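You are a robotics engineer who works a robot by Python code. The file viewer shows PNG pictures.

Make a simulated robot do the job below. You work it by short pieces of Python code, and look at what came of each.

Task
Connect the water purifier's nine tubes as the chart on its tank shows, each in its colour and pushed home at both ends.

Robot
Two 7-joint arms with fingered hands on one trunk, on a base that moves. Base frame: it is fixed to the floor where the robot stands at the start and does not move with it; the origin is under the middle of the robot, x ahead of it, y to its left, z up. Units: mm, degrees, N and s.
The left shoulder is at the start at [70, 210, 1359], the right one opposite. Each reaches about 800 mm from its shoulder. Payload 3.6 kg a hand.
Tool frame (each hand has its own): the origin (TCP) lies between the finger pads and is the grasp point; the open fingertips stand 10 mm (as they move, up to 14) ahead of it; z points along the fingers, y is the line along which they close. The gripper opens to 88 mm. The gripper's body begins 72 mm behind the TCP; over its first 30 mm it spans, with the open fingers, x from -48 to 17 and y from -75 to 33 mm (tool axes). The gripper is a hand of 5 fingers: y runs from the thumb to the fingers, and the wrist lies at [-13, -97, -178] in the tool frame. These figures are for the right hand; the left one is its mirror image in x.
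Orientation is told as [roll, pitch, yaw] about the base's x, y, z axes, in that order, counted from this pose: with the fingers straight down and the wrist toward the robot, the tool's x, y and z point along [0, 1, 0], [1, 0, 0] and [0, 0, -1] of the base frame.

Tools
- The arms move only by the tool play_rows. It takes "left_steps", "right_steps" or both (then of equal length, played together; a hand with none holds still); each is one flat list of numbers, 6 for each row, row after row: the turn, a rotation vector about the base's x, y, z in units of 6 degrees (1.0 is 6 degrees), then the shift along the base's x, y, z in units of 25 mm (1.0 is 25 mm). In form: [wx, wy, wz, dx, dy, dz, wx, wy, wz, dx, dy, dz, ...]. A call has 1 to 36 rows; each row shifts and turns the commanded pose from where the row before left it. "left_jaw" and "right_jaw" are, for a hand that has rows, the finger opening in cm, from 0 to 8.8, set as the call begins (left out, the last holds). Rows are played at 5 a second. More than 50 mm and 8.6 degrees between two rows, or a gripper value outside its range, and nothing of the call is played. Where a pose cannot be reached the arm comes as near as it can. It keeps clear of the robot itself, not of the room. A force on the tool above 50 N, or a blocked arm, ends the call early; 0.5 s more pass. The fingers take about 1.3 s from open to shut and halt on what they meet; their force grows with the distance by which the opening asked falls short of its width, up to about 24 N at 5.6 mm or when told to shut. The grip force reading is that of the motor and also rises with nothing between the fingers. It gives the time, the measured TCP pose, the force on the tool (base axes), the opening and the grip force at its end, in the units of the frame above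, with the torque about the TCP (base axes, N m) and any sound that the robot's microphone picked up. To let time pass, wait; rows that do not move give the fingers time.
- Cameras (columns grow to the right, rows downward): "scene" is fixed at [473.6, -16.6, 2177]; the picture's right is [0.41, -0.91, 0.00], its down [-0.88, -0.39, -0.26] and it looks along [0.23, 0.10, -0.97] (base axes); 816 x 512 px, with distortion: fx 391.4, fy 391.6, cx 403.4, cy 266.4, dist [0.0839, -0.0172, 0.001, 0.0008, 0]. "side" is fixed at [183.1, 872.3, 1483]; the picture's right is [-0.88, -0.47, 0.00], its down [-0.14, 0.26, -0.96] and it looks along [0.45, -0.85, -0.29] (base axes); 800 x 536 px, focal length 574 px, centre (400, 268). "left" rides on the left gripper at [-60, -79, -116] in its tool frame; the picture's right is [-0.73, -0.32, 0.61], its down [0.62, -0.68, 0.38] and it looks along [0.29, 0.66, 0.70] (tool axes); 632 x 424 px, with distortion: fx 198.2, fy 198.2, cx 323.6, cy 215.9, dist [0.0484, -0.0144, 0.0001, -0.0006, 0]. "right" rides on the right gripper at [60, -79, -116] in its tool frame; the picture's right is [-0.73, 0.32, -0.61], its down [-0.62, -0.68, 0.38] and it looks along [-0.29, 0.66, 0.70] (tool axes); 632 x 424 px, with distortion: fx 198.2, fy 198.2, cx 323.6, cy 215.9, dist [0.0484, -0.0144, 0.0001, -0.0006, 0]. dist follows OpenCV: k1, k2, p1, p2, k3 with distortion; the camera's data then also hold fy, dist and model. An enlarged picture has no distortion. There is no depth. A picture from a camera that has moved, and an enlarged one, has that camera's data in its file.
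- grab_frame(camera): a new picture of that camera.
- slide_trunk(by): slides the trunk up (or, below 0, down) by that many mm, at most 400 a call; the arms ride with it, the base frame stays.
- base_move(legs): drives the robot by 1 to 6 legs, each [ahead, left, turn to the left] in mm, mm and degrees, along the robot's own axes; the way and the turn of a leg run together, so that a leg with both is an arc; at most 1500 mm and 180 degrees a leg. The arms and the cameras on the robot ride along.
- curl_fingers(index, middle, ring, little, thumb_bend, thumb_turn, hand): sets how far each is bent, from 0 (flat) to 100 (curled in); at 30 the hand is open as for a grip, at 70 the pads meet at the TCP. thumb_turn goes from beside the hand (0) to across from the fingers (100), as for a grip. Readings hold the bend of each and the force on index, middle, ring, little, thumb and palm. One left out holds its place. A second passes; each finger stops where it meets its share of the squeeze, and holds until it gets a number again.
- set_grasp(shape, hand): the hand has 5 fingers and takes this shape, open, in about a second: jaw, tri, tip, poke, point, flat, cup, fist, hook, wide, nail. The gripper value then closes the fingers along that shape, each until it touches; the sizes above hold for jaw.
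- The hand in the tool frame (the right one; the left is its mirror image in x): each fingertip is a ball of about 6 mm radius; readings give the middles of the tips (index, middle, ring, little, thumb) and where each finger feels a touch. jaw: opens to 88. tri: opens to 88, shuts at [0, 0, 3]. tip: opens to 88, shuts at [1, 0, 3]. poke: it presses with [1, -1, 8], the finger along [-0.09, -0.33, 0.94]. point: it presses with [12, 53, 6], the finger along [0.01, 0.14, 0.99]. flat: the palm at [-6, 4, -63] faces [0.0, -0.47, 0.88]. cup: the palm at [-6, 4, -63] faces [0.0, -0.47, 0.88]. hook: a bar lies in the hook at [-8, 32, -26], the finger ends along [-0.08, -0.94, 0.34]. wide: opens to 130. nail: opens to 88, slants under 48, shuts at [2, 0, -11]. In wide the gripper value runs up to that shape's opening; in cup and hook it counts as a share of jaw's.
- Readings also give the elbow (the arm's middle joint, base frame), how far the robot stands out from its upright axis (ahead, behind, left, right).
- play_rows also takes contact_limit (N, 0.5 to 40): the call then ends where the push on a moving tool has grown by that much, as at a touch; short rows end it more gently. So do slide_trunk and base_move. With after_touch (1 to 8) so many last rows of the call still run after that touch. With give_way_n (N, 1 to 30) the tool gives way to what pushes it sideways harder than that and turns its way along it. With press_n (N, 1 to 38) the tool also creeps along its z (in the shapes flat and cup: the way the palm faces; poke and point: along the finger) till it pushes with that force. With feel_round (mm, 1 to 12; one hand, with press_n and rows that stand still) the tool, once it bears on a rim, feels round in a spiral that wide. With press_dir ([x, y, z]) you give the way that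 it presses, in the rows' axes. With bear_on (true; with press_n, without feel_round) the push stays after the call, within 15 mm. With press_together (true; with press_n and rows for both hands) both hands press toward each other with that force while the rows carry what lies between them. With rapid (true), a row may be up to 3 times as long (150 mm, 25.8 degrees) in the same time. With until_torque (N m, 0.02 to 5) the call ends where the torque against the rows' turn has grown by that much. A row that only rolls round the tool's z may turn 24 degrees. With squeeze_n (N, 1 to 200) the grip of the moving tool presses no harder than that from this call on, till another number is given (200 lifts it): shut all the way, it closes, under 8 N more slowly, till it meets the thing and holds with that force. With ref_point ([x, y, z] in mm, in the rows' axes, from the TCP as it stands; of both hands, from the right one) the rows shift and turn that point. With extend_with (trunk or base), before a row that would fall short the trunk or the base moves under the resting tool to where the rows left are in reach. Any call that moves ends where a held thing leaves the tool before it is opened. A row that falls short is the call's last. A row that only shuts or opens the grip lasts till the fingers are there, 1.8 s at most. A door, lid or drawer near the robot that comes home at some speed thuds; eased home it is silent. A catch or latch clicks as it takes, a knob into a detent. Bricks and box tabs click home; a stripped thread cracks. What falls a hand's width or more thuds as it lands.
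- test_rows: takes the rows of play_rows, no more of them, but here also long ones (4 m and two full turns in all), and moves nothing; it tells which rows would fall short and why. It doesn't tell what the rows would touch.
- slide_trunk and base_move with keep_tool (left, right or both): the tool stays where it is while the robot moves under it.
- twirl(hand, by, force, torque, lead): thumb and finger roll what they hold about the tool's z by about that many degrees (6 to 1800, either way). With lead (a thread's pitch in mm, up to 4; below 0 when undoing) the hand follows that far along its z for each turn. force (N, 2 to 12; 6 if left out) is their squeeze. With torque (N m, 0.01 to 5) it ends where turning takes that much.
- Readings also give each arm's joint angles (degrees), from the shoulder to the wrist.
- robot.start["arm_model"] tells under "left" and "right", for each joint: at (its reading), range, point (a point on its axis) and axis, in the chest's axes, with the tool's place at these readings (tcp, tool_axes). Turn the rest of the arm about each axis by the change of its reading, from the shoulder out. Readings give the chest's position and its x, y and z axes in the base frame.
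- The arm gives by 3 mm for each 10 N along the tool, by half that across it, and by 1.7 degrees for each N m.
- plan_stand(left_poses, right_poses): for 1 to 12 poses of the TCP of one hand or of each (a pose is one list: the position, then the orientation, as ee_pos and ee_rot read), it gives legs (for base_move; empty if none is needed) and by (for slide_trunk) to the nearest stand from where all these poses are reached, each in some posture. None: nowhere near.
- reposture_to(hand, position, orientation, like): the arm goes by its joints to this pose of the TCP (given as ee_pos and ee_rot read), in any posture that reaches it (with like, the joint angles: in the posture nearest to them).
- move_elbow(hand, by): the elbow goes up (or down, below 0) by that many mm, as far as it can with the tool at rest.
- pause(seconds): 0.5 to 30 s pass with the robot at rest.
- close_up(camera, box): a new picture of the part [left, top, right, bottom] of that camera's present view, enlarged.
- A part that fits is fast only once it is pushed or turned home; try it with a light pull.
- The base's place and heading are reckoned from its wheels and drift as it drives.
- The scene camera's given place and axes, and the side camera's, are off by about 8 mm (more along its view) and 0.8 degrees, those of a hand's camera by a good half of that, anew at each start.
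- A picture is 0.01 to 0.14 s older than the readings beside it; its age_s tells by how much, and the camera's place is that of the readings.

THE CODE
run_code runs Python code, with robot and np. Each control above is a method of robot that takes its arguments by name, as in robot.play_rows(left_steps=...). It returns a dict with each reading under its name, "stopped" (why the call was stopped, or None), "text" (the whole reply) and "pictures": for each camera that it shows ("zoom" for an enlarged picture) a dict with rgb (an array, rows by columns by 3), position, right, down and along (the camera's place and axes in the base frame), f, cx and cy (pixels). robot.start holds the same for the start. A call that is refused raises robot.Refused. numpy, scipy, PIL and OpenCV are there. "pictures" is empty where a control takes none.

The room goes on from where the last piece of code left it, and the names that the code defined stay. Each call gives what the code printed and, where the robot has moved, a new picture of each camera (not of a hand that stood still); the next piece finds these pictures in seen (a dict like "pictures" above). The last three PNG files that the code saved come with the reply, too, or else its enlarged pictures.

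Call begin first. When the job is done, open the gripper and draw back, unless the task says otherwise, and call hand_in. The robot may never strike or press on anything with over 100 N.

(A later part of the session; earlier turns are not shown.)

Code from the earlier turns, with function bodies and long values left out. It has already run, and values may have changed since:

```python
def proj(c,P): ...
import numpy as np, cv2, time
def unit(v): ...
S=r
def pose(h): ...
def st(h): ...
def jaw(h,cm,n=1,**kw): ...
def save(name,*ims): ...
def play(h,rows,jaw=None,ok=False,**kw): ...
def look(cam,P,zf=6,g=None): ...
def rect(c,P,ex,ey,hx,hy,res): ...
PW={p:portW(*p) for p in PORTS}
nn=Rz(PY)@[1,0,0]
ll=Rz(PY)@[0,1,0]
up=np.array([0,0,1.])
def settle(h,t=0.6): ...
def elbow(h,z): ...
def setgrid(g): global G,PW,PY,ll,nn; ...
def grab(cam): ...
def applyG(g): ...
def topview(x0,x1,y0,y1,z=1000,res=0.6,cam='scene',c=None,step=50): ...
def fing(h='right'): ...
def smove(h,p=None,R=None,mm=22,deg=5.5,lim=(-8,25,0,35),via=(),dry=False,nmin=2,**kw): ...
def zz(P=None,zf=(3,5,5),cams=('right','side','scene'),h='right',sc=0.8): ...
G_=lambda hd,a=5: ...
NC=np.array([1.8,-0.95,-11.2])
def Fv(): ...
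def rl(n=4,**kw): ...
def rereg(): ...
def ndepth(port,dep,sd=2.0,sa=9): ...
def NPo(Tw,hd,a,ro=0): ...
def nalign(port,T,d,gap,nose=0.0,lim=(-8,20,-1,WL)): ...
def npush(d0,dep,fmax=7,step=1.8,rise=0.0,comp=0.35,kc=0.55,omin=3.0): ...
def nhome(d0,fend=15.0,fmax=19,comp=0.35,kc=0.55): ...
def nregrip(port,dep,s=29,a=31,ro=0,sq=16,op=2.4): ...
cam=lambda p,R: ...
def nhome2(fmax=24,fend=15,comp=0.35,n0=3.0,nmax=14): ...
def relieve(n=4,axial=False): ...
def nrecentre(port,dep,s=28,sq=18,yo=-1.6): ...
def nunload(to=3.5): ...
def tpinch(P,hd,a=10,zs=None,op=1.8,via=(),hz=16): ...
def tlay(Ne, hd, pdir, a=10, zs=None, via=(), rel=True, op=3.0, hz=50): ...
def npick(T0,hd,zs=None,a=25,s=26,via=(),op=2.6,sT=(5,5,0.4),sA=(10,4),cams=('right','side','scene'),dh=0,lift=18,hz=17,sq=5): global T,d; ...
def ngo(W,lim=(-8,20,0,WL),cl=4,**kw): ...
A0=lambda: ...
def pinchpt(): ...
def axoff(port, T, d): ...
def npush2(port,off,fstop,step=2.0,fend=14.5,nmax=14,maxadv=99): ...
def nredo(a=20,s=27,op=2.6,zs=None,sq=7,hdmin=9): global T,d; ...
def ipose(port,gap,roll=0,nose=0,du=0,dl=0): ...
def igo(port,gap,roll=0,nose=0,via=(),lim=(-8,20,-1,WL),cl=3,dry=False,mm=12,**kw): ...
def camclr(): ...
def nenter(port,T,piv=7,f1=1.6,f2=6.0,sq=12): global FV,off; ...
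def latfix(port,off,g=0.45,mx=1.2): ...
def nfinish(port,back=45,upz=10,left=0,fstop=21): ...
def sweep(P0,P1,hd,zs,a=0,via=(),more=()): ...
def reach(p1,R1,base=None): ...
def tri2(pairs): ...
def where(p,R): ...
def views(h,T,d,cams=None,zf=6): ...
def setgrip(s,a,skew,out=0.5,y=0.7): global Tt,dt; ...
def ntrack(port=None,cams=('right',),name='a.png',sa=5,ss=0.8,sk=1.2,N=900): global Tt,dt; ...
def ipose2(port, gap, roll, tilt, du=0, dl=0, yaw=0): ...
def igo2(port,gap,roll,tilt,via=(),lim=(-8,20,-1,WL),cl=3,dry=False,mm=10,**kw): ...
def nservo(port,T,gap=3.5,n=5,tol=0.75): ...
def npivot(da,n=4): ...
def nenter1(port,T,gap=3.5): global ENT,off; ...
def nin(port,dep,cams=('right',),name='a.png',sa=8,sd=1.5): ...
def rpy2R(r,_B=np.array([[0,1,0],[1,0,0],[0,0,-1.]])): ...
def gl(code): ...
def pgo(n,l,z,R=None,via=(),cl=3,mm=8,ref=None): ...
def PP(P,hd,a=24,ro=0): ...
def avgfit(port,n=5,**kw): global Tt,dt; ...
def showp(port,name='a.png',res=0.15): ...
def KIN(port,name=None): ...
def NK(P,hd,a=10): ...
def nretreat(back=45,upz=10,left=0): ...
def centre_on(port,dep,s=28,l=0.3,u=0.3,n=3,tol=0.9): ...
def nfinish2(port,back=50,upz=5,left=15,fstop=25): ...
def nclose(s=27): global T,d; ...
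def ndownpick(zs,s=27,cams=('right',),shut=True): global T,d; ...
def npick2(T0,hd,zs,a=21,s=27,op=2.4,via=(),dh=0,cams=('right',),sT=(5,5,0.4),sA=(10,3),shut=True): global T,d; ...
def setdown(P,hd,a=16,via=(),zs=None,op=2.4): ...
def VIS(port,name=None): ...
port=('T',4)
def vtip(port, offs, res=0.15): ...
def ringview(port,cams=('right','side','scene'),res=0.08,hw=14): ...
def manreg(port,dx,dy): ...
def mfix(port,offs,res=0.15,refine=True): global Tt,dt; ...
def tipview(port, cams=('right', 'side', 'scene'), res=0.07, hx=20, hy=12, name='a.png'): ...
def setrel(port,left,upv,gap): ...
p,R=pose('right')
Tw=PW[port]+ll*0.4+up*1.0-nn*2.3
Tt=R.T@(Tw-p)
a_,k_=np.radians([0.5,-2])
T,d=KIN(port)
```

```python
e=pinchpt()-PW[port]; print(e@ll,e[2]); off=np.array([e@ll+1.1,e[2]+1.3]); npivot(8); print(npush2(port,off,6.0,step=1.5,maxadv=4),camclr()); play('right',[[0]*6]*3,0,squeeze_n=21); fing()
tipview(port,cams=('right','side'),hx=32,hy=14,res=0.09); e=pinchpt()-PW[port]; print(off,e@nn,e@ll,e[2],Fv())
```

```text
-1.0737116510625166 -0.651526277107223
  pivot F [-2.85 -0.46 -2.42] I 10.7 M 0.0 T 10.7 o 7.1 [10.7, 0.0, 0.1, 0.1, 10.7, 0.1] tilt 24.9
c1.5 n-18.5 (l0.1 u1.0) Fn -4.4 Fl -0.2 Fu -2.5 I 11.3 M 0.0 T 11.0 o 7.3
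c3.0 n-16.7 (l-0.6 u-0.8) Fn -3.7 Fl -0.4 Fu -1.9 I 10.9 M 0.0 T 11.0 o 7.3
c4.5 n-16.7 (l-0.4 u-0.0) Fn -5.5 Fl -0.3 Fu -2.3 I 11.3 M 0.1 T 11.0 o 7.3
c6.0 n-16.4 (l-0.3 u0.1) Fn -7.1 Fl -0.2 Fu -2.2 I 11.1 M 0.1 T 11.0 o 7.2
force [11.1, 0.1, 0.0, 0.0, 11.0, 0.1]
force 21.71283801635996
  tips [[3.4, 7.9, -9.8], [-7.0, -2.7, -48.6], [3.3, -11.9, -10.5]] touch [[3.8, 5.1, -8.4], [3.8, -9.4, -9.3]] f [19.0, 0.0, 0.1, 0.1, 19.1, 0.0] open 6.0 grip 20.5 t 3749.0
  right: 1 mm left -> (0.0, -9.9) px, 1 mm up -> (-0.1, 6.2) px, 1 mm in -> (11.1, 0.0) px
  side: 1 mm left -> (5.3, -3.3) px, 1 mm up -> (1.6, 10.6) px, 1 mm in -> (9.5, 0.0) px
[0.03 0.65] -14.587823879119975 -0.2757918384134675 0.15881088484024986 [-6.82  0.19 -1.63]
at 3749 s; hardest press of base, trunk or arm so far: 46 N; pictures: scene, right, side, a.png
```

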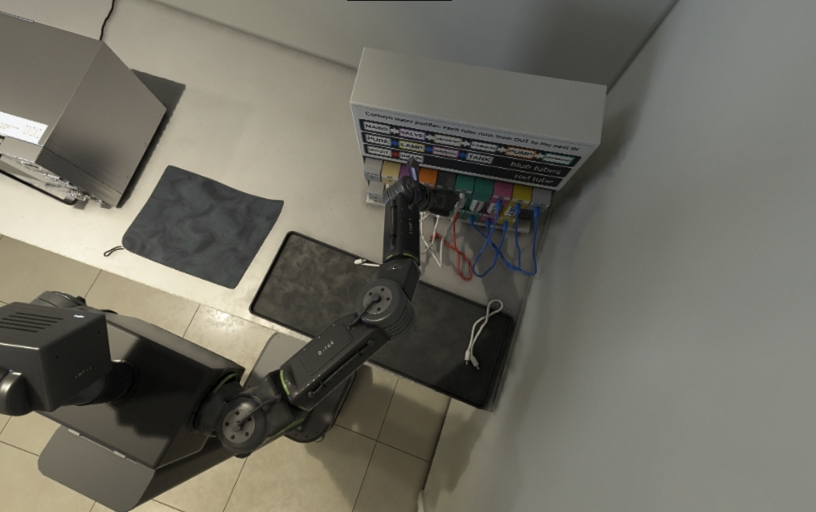

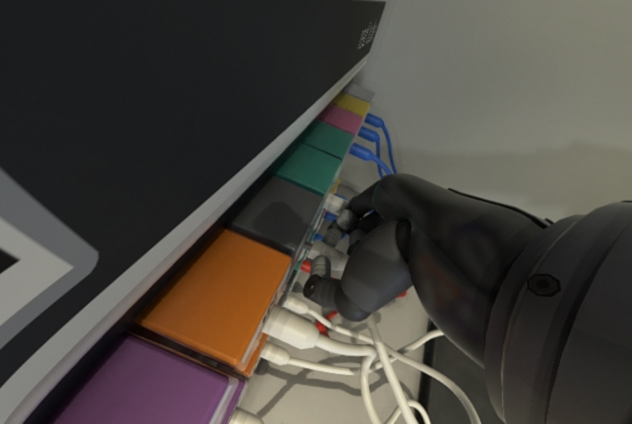

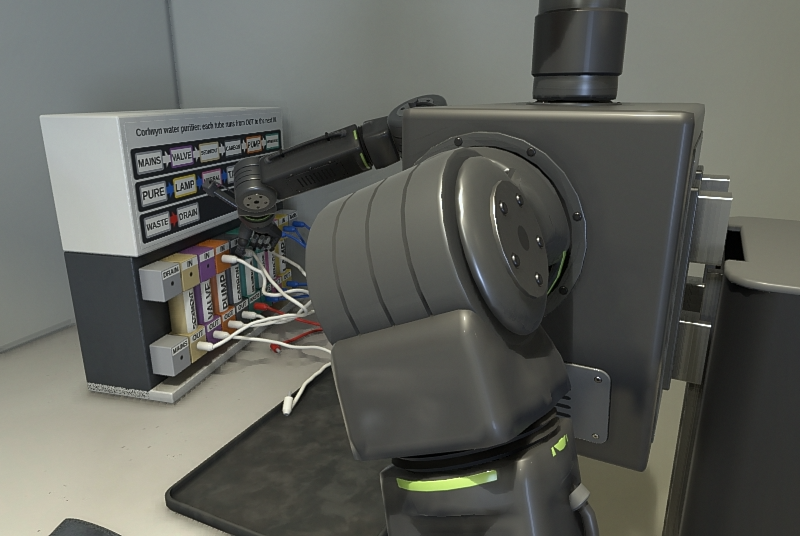

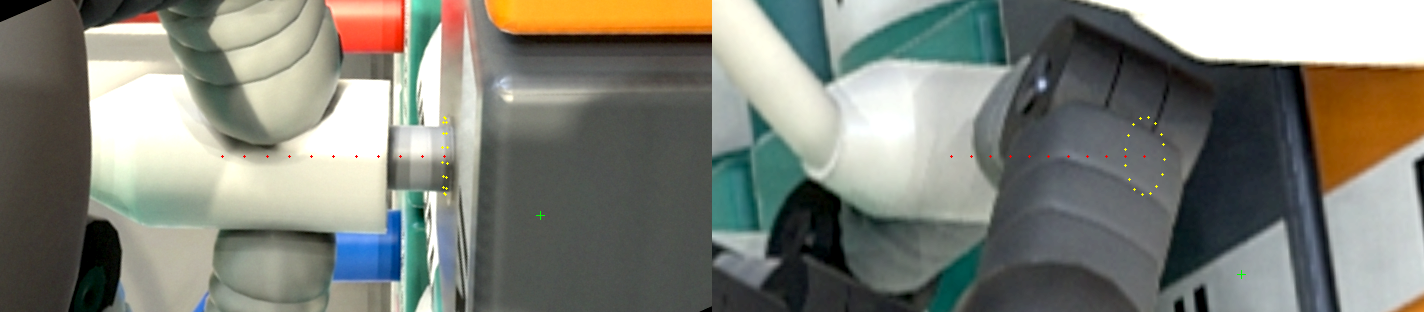

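```python
nunload(2.5); jaw('right',1.7,3); centre_on(port,7.3,28.5,0.0,-0.6)
play('right',[[0]*6]*6,0,squeeze_n=21); fing(); e=pinchpt()-PW[port]; print(Fv(),e@nn,e@ll,e[2])
tipview(port,cams=('right','side'),hx=32,hy=14,res=0.09)
```

```text
unloaded [-2.43 -0.92 -0.62]
  rest -5.2 -0.2 -0.9 [0.1, 0.0, 0.1, 0.0, 0.0, 0.1]
  rest 0.4 0.5 0.2 [0.0, 0.1, 0.0, 0.1, 0.1, 0.0]
  tips [[3.4, 9.4, -11.1], [-6.6, -2.6, -49.5], [2.2, -11.3, -11.7]] touch [[2.4, 6.5, -9.9], [1.5, -8.4, -10.8]] f [18.1, 0.0, 0.0, 0.1, 18.0, 0.0] open 7.4 grip 21.2 t 3754.9
[0.   0.12 0.04] -20.628964291433373 -0.3748048270933303 -0.24242828081833068
  right: 1 mm left -> (0.1, -9.8) px, 1 mm up -> (0.1, 6.2) px, 1 mm in -> (11.1, 0.0) px
  side: 1 mm left -> (5.3, -3.3) px, 1 mm up -> (1.6, 10.6) px, 1 mm in -> (9.5, 0.0) px
at 3755 s; hardest press of base, trunk or arm so far: 46 N; pictures: scene, right, side, a.png
```

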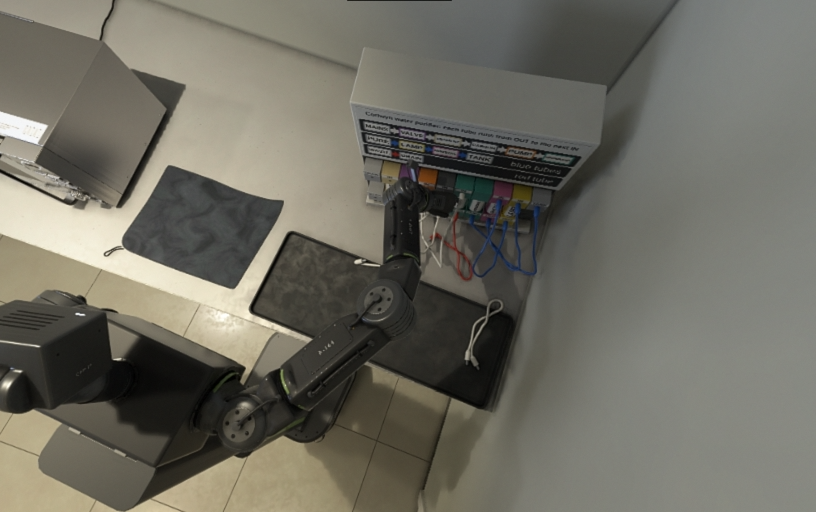

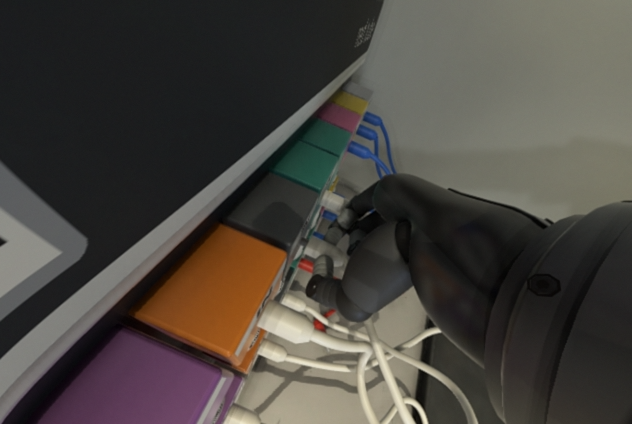

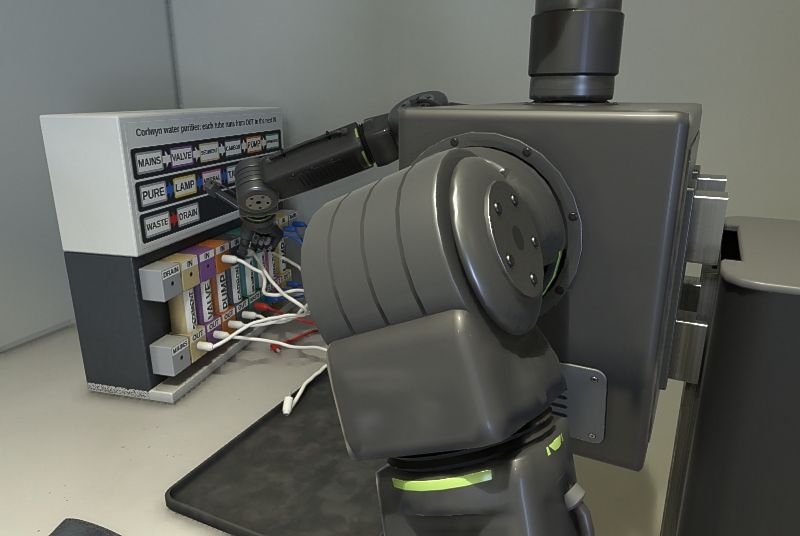

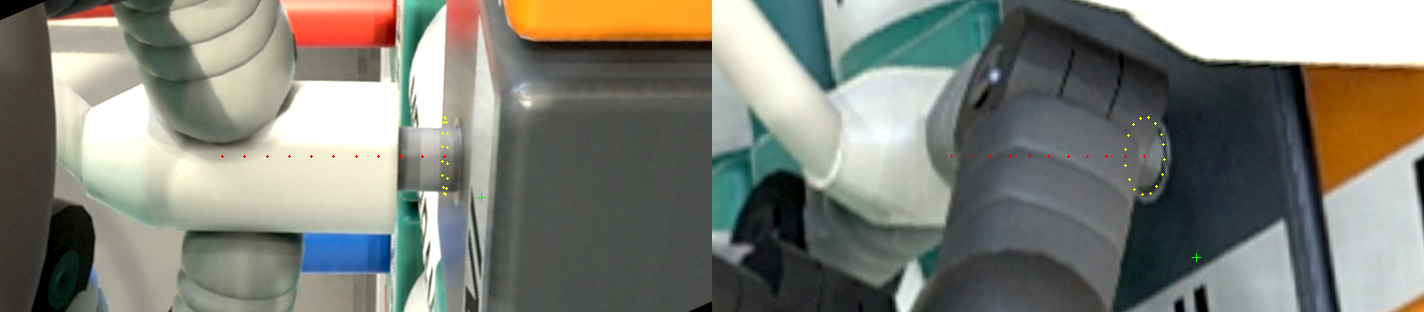

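```python
off=np.array([-0.3,0.2]); CAMS=('right','side','scene'); print(nfinish2(port,back=50,upz=15,left=0))
```

```text
>> heard: snap
c2.0 n-20.8 (l-0.5 u-0.2) Fn -2.0 Fl 0.6 Fu 0.4 I 18.3 M 0.0 T 18.0 o 7.3
c4.0 n-18.3 (l-0.2 u-0.7) Fn -5.3 Fl 0.5 Fu 0.2 I 18.5 M 0.0 T 18.8 o 7.3
c6.0 n-17.8 (l0.0 u-0.3) Fn -7.7 Fl 0.2 Fu -0.3 I 18.5 M 0.0 T 18.2 o 7.3
c8.0 n-17.9 (l-0.5 u-0.5) Fn -10.0 Fl 0.1 Fu -0.1 I 18.3 M 0.0 T 18.4 o 7.6
c10.0 n-15.7 (l-1.4 u1.0) Fn -11.5 Fl -0.2 Fu -0.4 I 18.6 M 0.0 T 18.5 o 7.7
c12.0 n-12.1 (l-0.4 u-0.3) Fn -9.4 Fl -1.0 Fu 0.1 I 18.6 M 0.0 T 17.8 o 7.8 SNAP
c14.0 n-11.9 (l-0.3 u-0.2) Fn -11.8 Fl -0.5 Fu 0.1 I 18.9 M 0.1 T 18.0 o 7.8
c16.0 n-11.6 (l-0.3 u-0.1) Fn -16.6 Fl -0.1 Fu 0.1 I 19.1 M 0.0 T 17.7 o 7.8
home [19.1, 0.0, 0.0, 0.0, 17.7, 0.0]
  unloaded [-2.19 -1.78  0.23]
  tips [[2.7, 16.1, -10.6], [-6.9, -3.3, -39.9], [2.5, -16.5, -12.6]] touch [] f [0.0, 0.0, 0.0, 0.0, 0.0, 0.0] open 19.1 grip 0.0 t 3766.8
reloc [('T2', 0.97)] change [ 0.23 -1.59 -0.19 -0.  ] rms 0.01
fit T [ 954.05   55.62 1190.94] d [0.98 0.18 0.  ] yaw 10.2 pitch 0.3 ['right 3/9/73', 'side 42/42/69', 'scene 32/37/71']
('T', 4) depth 12.94
home
at 3771 s; hardest press of base, trunk or arm so far: 46 N; pictures: scene, right, side, b.png, a.png
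```

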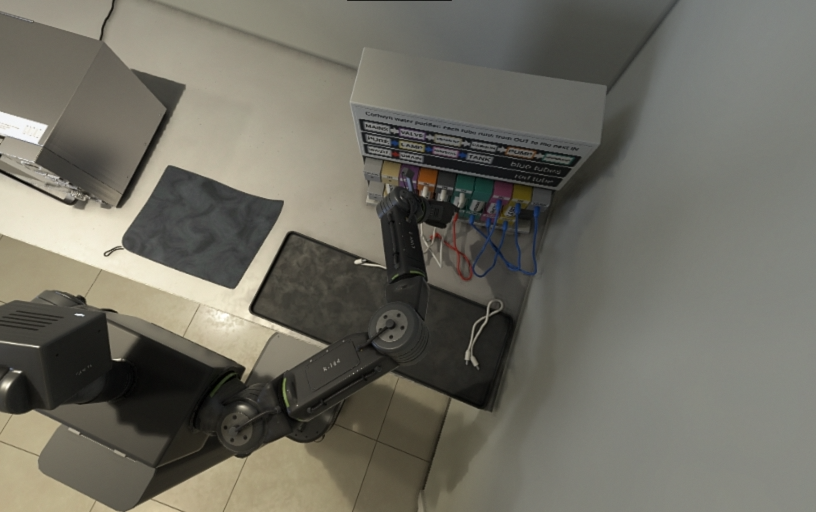

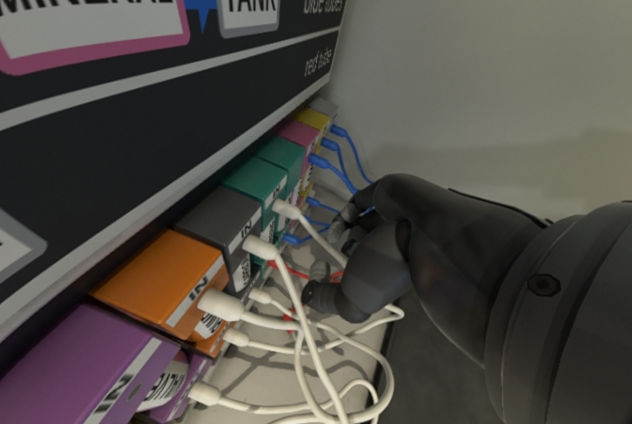

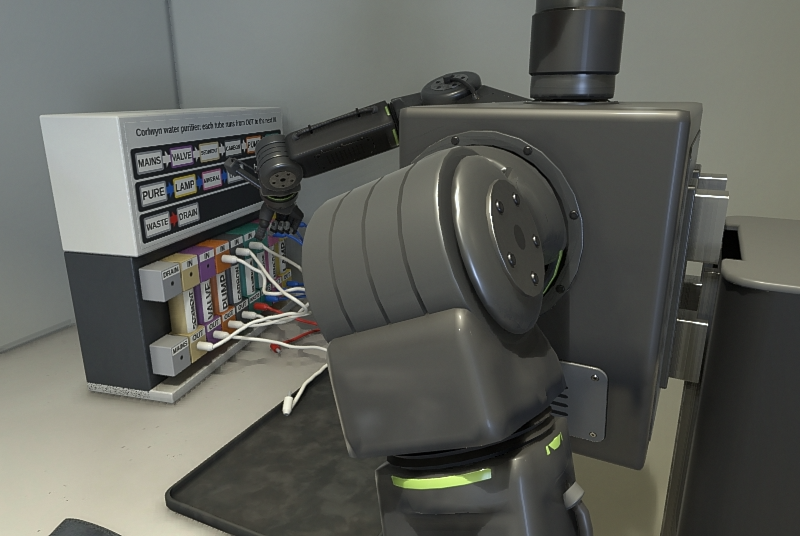

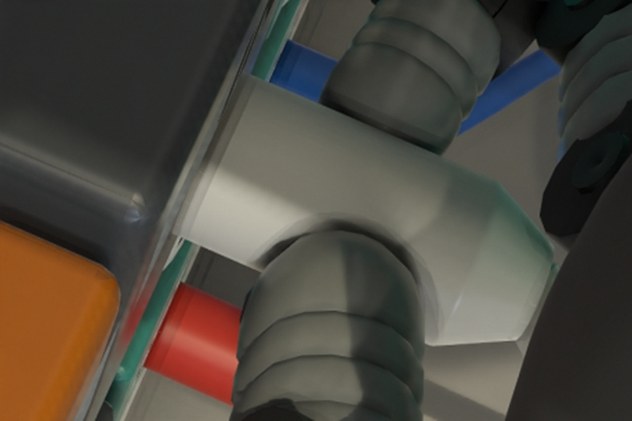

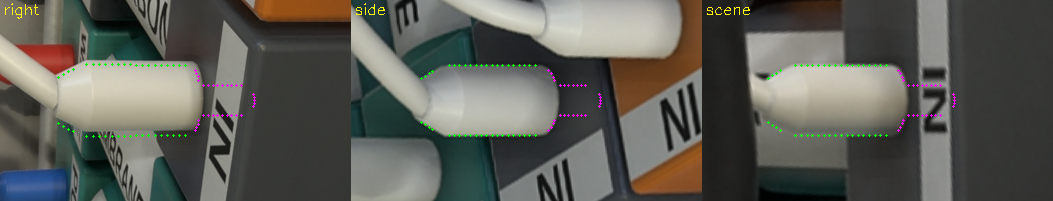

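```python
p,R=pose('right'); smove('right',[690,330,1190],G_(50,12),mm=22,contact_limit=4,via=[(p+[-40,0,30],R),([730,150,1240],G_(35,15))]); settle('right',0.5); rereg()
save('a.png',topview(450,960,-290,300,z=1000,res=0.6,step=50)); save('b.png',look('right',[820,100,1050],1.8))
```

```text
  off target by 3.9 mm 0.2 deg [-3.9 -0.4  0. ]
reloc [('T1', 0.99), ('T2', 0.97), ('B0', 0.99)] change [ 1.99 -0.41 -0.35  0.07] rms 0.03
reloc [('T0', 0.99), ('T1', 0.99), ('T2', 0.98), ('B0', 0.99)] change [-0.07  0.04  0.03 -0.01] rms 0.03
at 3788 s; hardest press of base, trunk or arm so far: 46 N; pictures: scene, right, side, a.png, b.png
```

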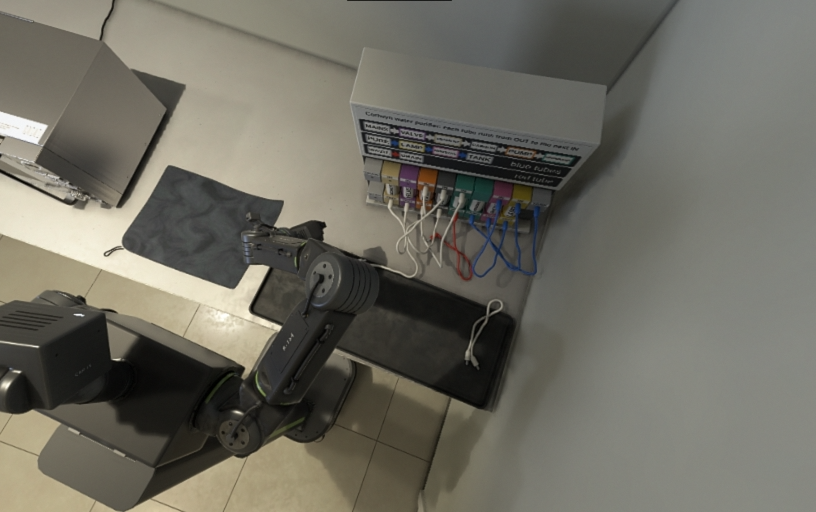

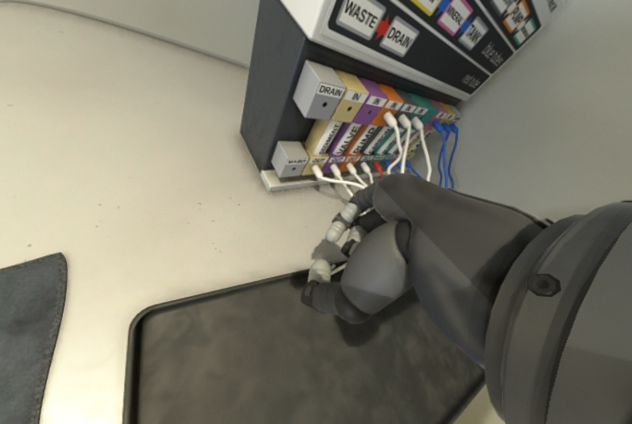

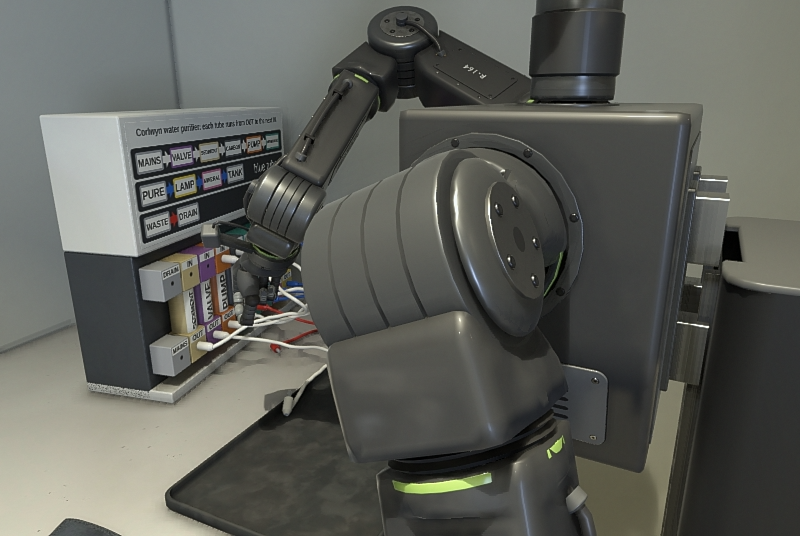

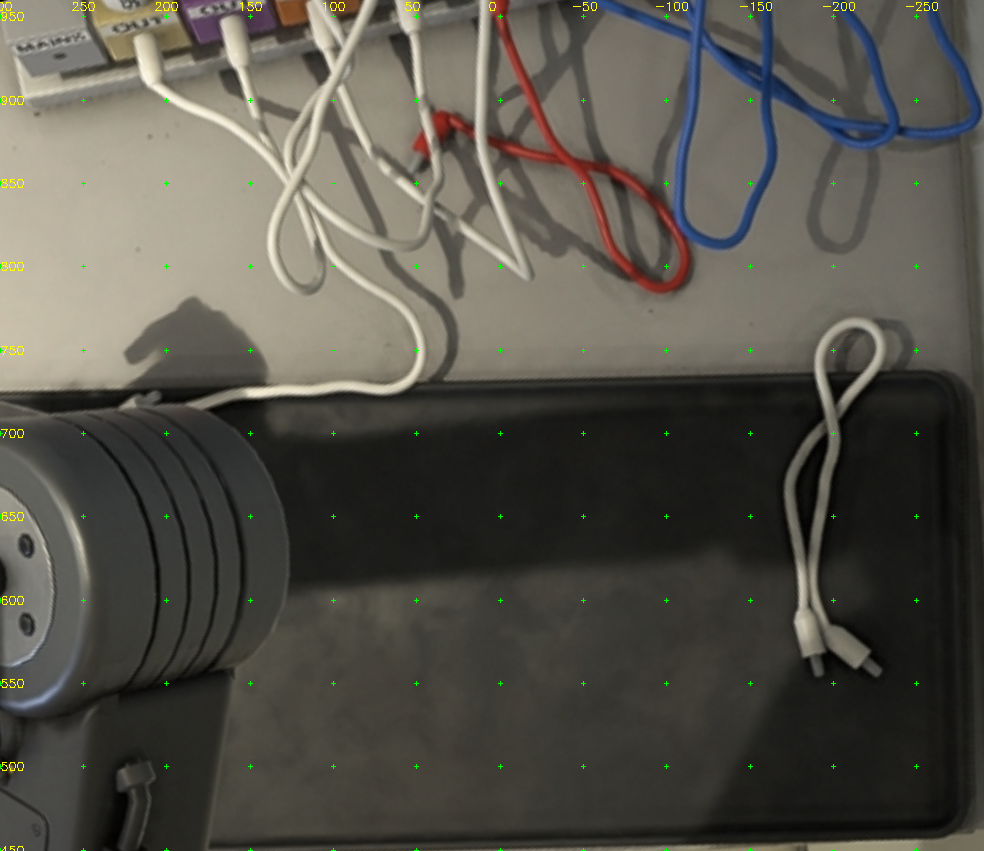

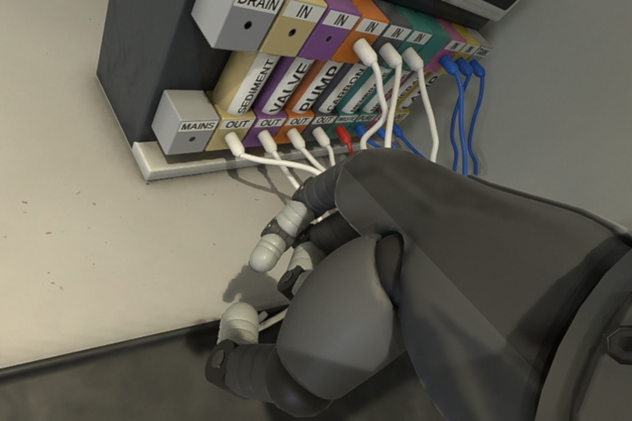

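```python
smove('right',[670,80,1090],G_(88,12),mm=22,contact_limit=4,via=[([680,170,1170],G_(70,12))]); st('right')
if S['right_elbow'][2]>1420: elbow('right',1370)
settle('right',0.5); rl(srch=9); st('right')
g=look('right',[715,170,1008],2); sc=look('scene',[715,170,1008],6)
save('a.png',np.hstack([topview(680,790,50,270,z=1010,res=0.3,c=g,cam='right',step=25),topview(680,790,50,270,z=1010,res=0.3,c=sc,step=25)]))
```

```text
right t 3800.7 p [671.1, 79.1, 1089.6] rot [11.9, 0.1, -2.1] F [0.2, 1.0, -0.7] M [-0.01, -0.01, 0.02] open 19.1 grip 0.1 
   q [96.8, 81.5, -124.4, 119.1, 47.1, -33.4, 65.3] elbow [351.6, -106.4, 1388.9]
reloc [('B0', 0.99)] change [-1.06  0.95 -1.29  0.  ] rms 0.00
right t 3801.2 p [671.0, 79.3, 1089.5] rot [11.9, 0.1, -2.1] F [0.3, -0.7, 0.2] M [0.01, 0.01, -0.01] open 19.1 grip 0.1 
   q [96.8, 81.5, -124.4, 119.1, 47.1, -33.4, 65.3] elbow [351.6, -106.4, 1388.9]
at 3801 s; hardest press of base, trunk or arm so far: 46 N; pictures: scene, right, side, a.png
```

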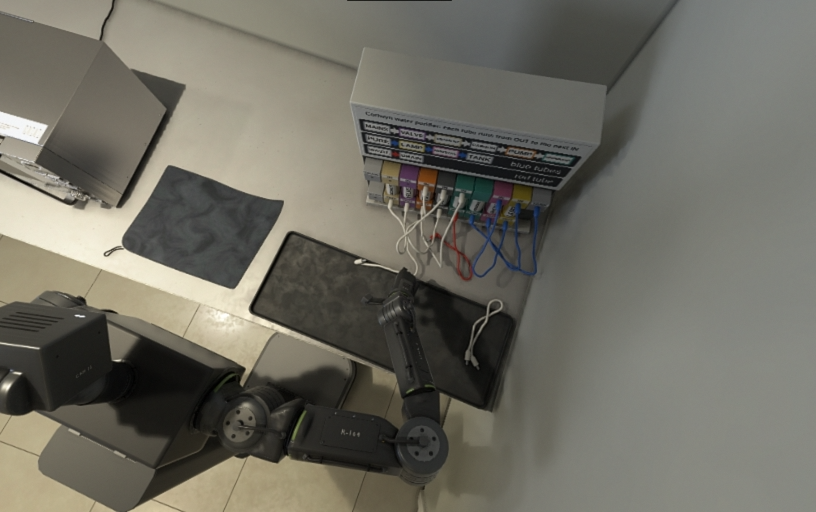

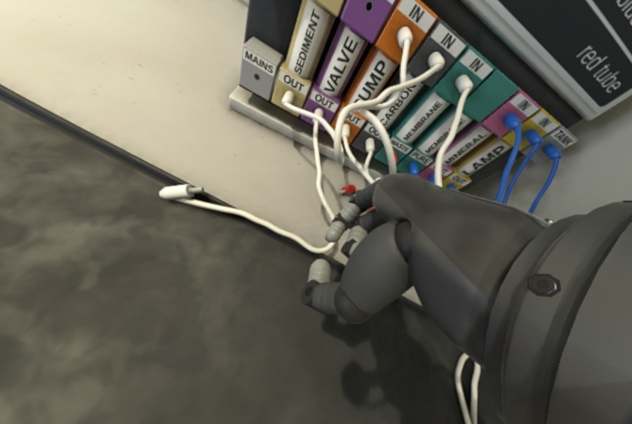

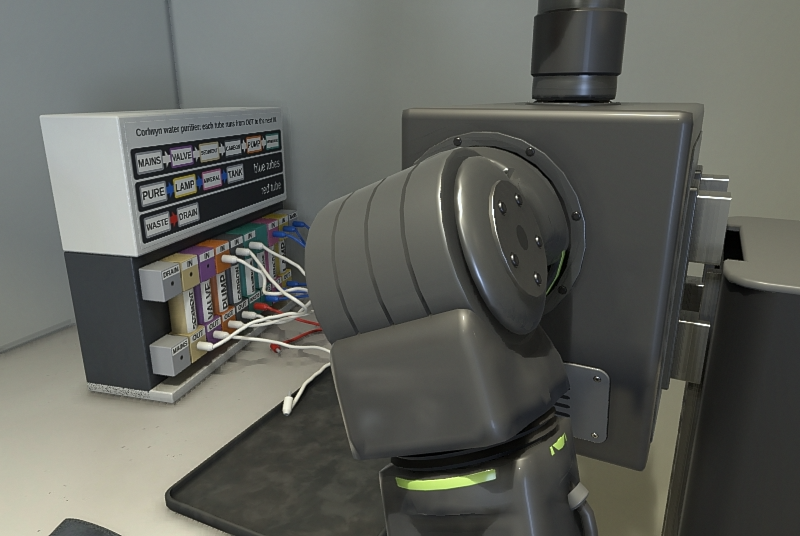

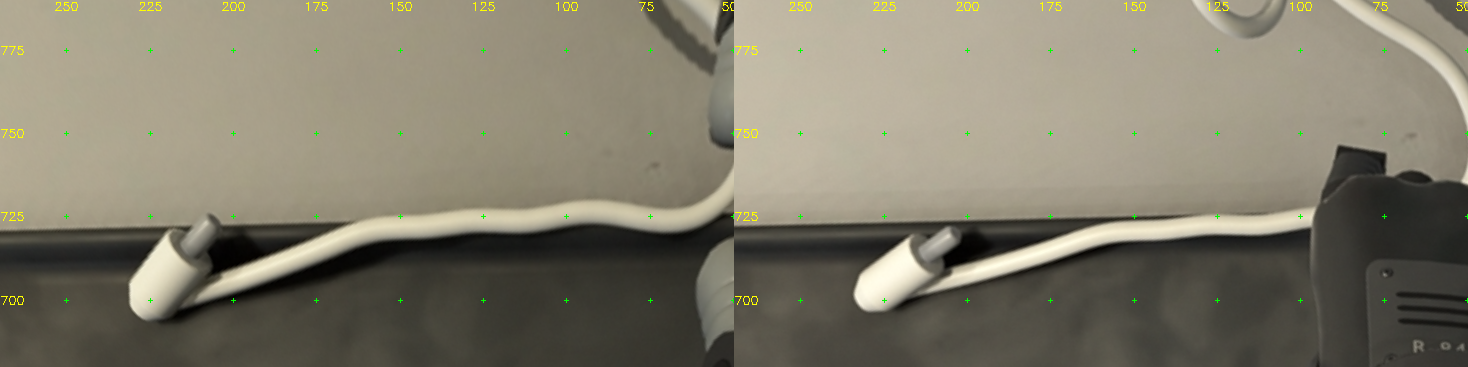

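```python
import inspect
save('a.png',topview(620,960,0,400,z=1000,res=0.6))
save('b.png',grab('side')['rgb'],grab('right')['rgb'])
```

```text
at 3801 s; hardest press of base, trunk or arm so far: 46 N; pictures: a.png, b.png
```

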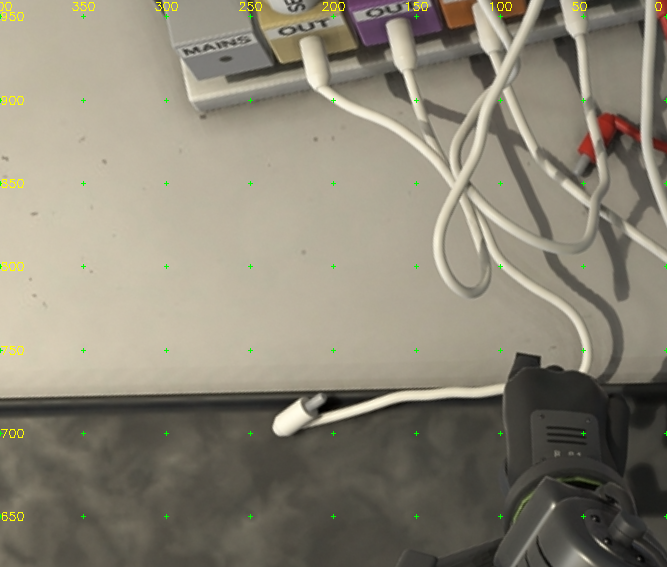

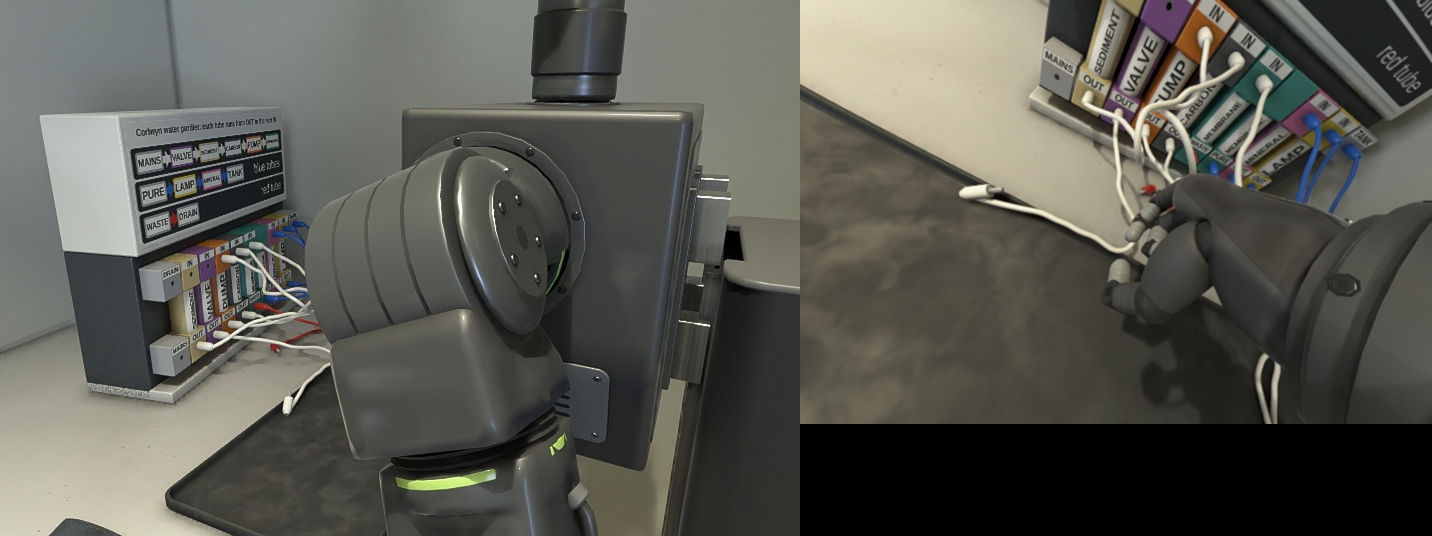

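```python
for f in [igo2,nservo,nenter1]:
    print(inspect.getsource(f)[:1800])
print(NC, S['right_fingertips'])
p,R=NK([721,160,1040],95,10)
print(reach(p,R))
smove('right',p,R,via=[(p+[0,-20,25],R)],contact_limit=3); settle('right',0.5)
save('a.png',*zz([721,160,1011],zf=(4,6,6)))
```

```text
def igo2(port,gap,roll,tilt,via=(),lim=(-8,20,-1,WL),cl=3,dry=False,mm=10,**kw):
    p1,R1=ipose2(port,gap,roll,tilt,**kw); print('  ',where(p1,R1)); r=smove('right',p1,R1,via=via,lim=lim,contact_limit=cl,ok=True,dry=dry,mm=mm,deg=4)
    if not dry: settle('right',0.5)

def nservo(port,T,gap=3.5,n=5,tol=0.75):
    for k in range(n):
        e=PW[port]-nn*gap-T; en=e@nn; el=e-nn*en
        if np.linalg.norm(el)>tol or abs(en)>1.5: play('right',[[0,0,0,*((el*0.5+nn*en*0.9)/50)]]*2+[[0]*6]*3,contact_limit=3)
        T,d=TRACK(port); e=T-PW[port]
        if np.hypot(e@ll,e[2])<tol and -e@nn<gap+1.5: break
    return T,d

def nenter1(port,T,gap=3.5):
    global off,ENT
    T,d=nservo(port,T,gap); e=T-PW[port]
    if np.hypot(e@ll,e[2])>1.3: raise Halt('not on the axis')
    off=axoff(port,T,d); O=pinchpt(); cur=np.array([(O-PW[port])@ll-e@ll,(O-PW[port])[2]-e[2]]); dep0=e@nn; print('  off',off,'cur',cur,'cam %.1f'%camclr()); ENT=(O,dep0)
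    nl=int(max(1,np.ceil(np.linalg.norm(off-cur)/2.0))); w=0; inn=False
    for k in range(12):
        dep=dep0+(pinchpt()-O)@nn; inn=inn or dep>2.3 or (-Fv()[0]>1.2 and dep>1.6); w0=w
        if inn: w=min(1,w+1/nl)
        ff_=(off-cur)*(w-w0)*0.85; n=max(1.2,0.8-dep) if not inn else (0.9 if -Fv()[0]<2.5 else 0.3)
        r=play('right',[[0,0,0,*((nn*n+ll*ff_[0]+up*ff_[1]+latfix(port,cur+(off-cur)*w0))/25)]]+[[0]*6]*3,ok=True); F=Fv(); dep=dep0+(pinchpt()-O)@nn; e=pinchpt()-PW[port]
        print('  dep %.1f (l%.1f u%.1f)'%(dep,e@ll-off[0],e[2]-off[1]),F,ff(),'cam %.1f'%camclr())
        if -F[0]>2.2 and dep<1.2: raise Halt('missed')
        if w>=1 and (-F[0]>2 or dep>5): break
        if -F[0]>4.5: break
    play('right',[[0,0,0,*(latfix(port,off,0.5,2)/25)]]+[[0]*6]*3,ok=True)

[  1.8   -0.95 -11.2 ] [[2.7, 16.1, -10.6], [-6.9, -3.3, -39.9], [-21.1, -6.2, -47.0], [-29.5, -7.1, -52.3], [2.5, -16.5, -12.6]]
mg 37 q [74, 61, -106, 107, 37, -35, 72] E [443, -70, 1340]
at 3807 s; hardest press of base, trunk or arm so far: 46 N; pictures: scene, right, side, a.png
```

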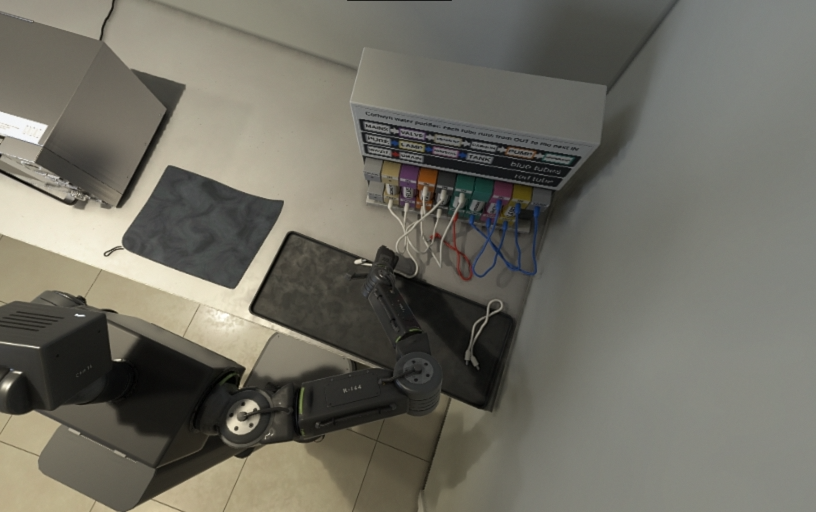

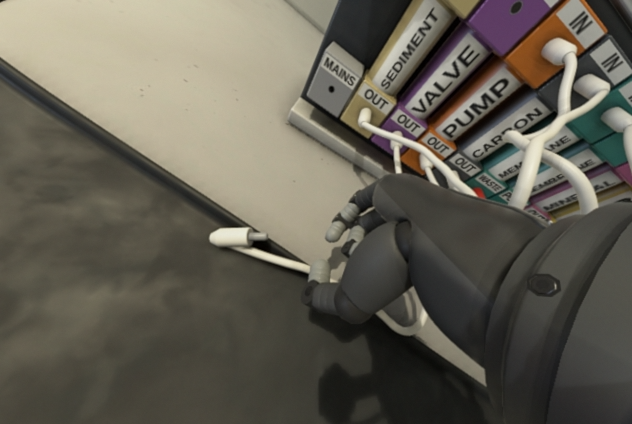

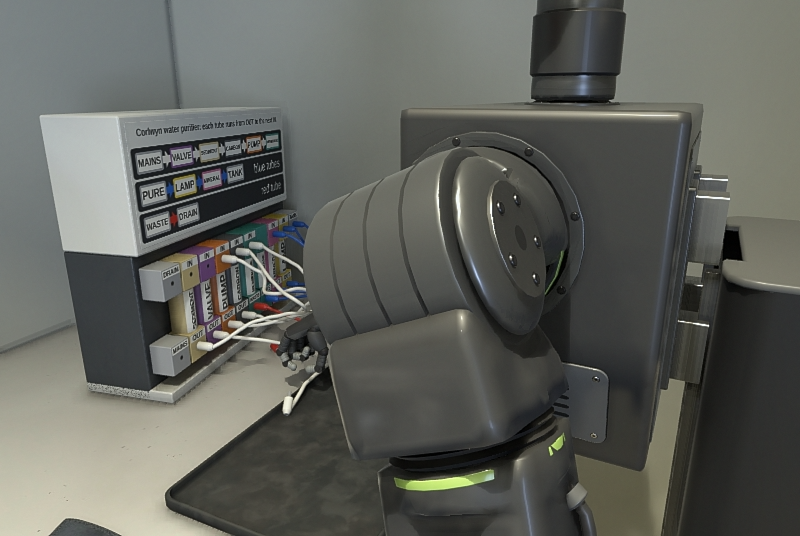

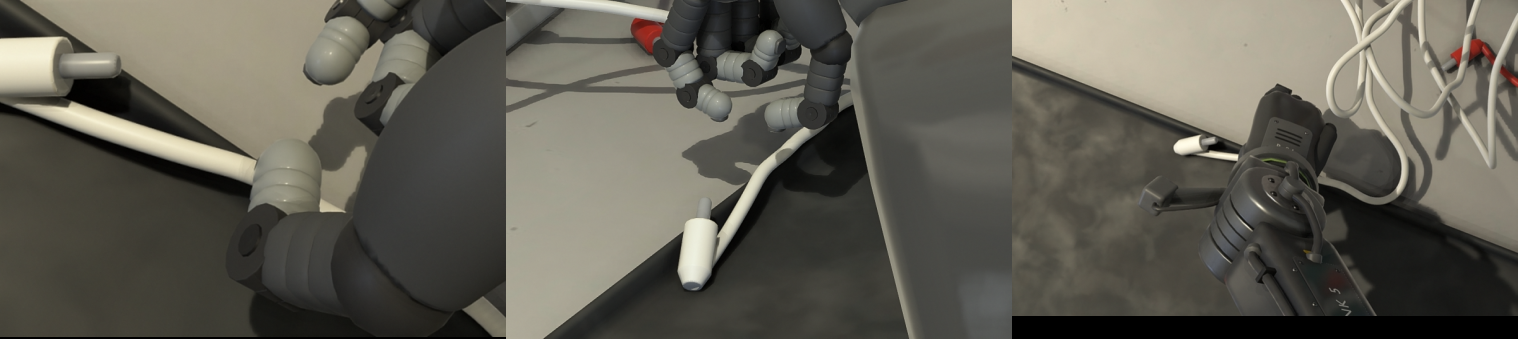

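```python
p,R=NK([720.5,156,1022],95,10)
smove('right',p,R,mm=8,contact_limit=2.5); settle('right',0.5)
cs=[look(c,[721,156,1011],z) for c,z in (('right',5),('side',8))]
ims=[]
for c in cs:
    im=c['rgb'].copy()
    for y in range(130,200,10):
        uv=proj(c,[[721,y,1011]])[0]; cv2.circle(im,(int(uv[0]),int(uv[1])),2,(255,0,0),-1)
    p,R=pose('right')
    for t in (0,4):
        uv=proj(c,[p+R@np.array(S['right_fingertips'][t])])[0]; cv2.circle(im,(int(uv[0]),int(uv[1])),3,(0,255,0),-1)
    ims.append(im)
save('a.png',*ims)
```

```text
at 3809 s; hardest press of base, trunk or arm so far: 46 N; pictures: scene, right, side, a.png
```

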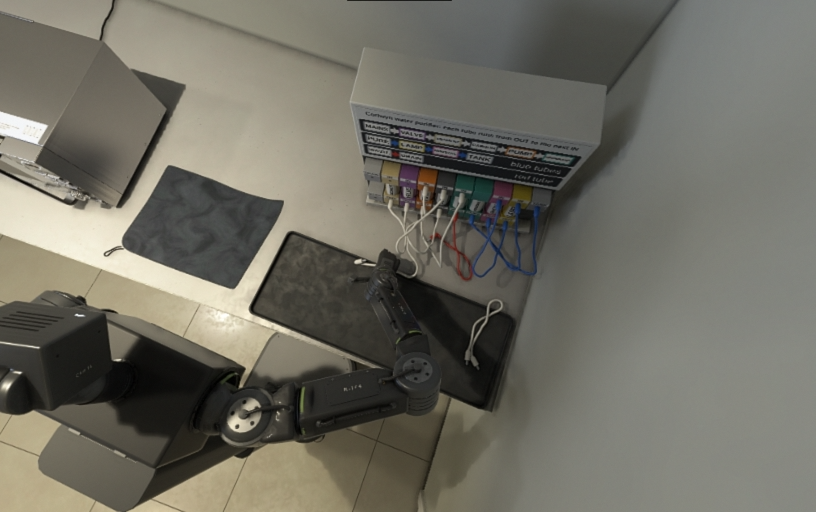

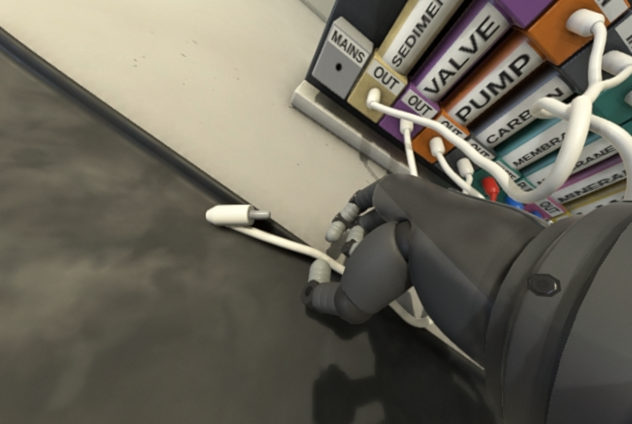

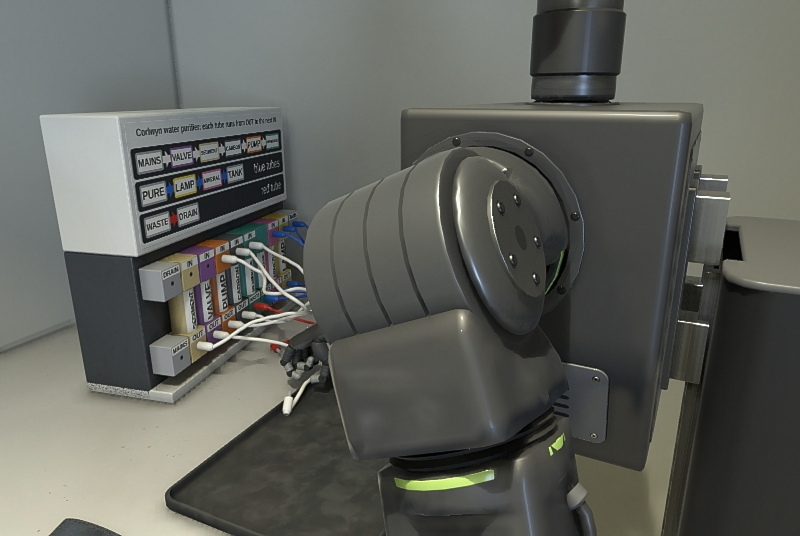

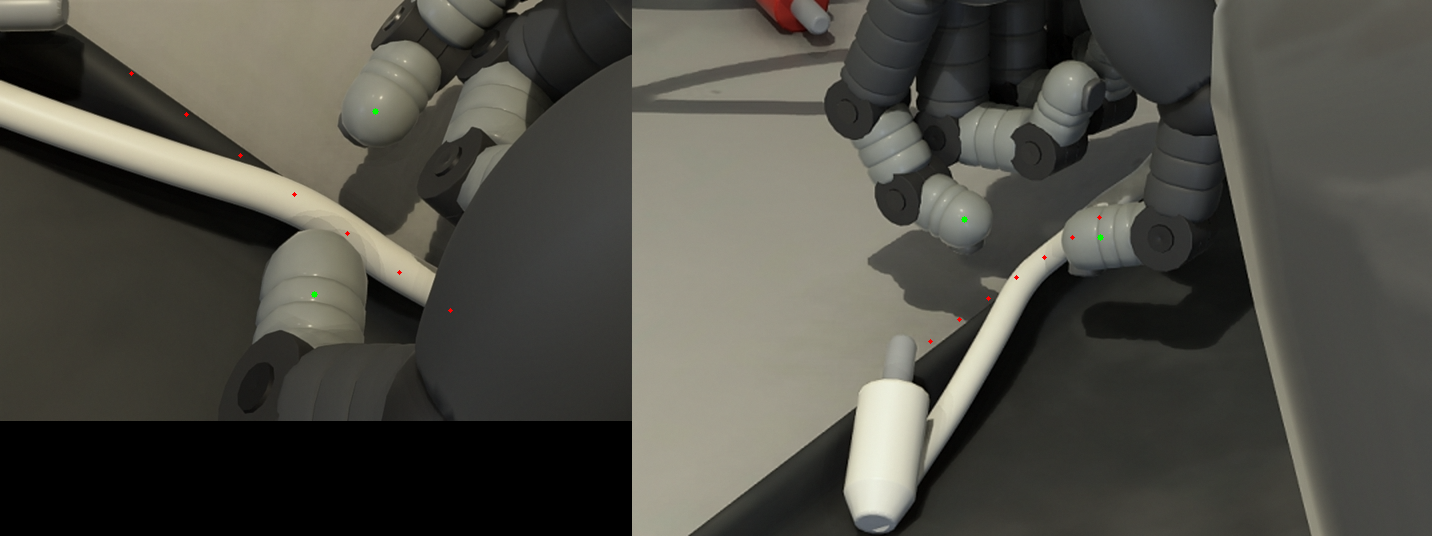

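```python
p,R=NK([720.5,156,1013.3],95,10)
smove('right',p,R,mm=4,contact_limit=2,ok=True); settle('right',0.5); print(pose('right')[0]+R@NC)
play('right',[[0]*6]*8,0,squeeze_n=5); fing(); print(S['right_opening'],Fv())
a=zz([721,156,1011],zf=(5,8,6))
play('right',[[0,0,0,0,0,3/25]]*4+[[0]*6]*2,contact_limit=2.5,ok=True); fing(); print(Fv())
b=zz([721,156,1020],zf=(5,8,6))
save('a.png',np.vstack([np.hstack([i[:316] for i in a]),np.hstack([i[:316] for i in b])]))
```

```text
[ 721.17  156.85 1013.64]
  tips [[2.9, 4.2, -9.0], [-6.9, -3.0, -44.9], [2.4, -10.0, -10.3]] touch [[-0.7, 2.3, -2.7]] f [1.2, 0.1, 0.0, 0.1, 0.1, 0.1] open 0.2 grip 3.1 t 3813.3
0.2 [ 0.27 -0.17  1.08]
  tips [[2.9, 4.2, -9.0], [-6.9, -3.0, -44.9], [2.4, -10.0, -10.3]] touch [] f [0.0, 0.1, 0.1, 0.1, 0.1, 0.0] open 0.1 grip 3.5 t 3814.8
[0.09 0.02 0.2 ]
at 3815 s; hardest press of base, trunk or arm so far: 46 N; pictures: scene, right, side, a.png
```

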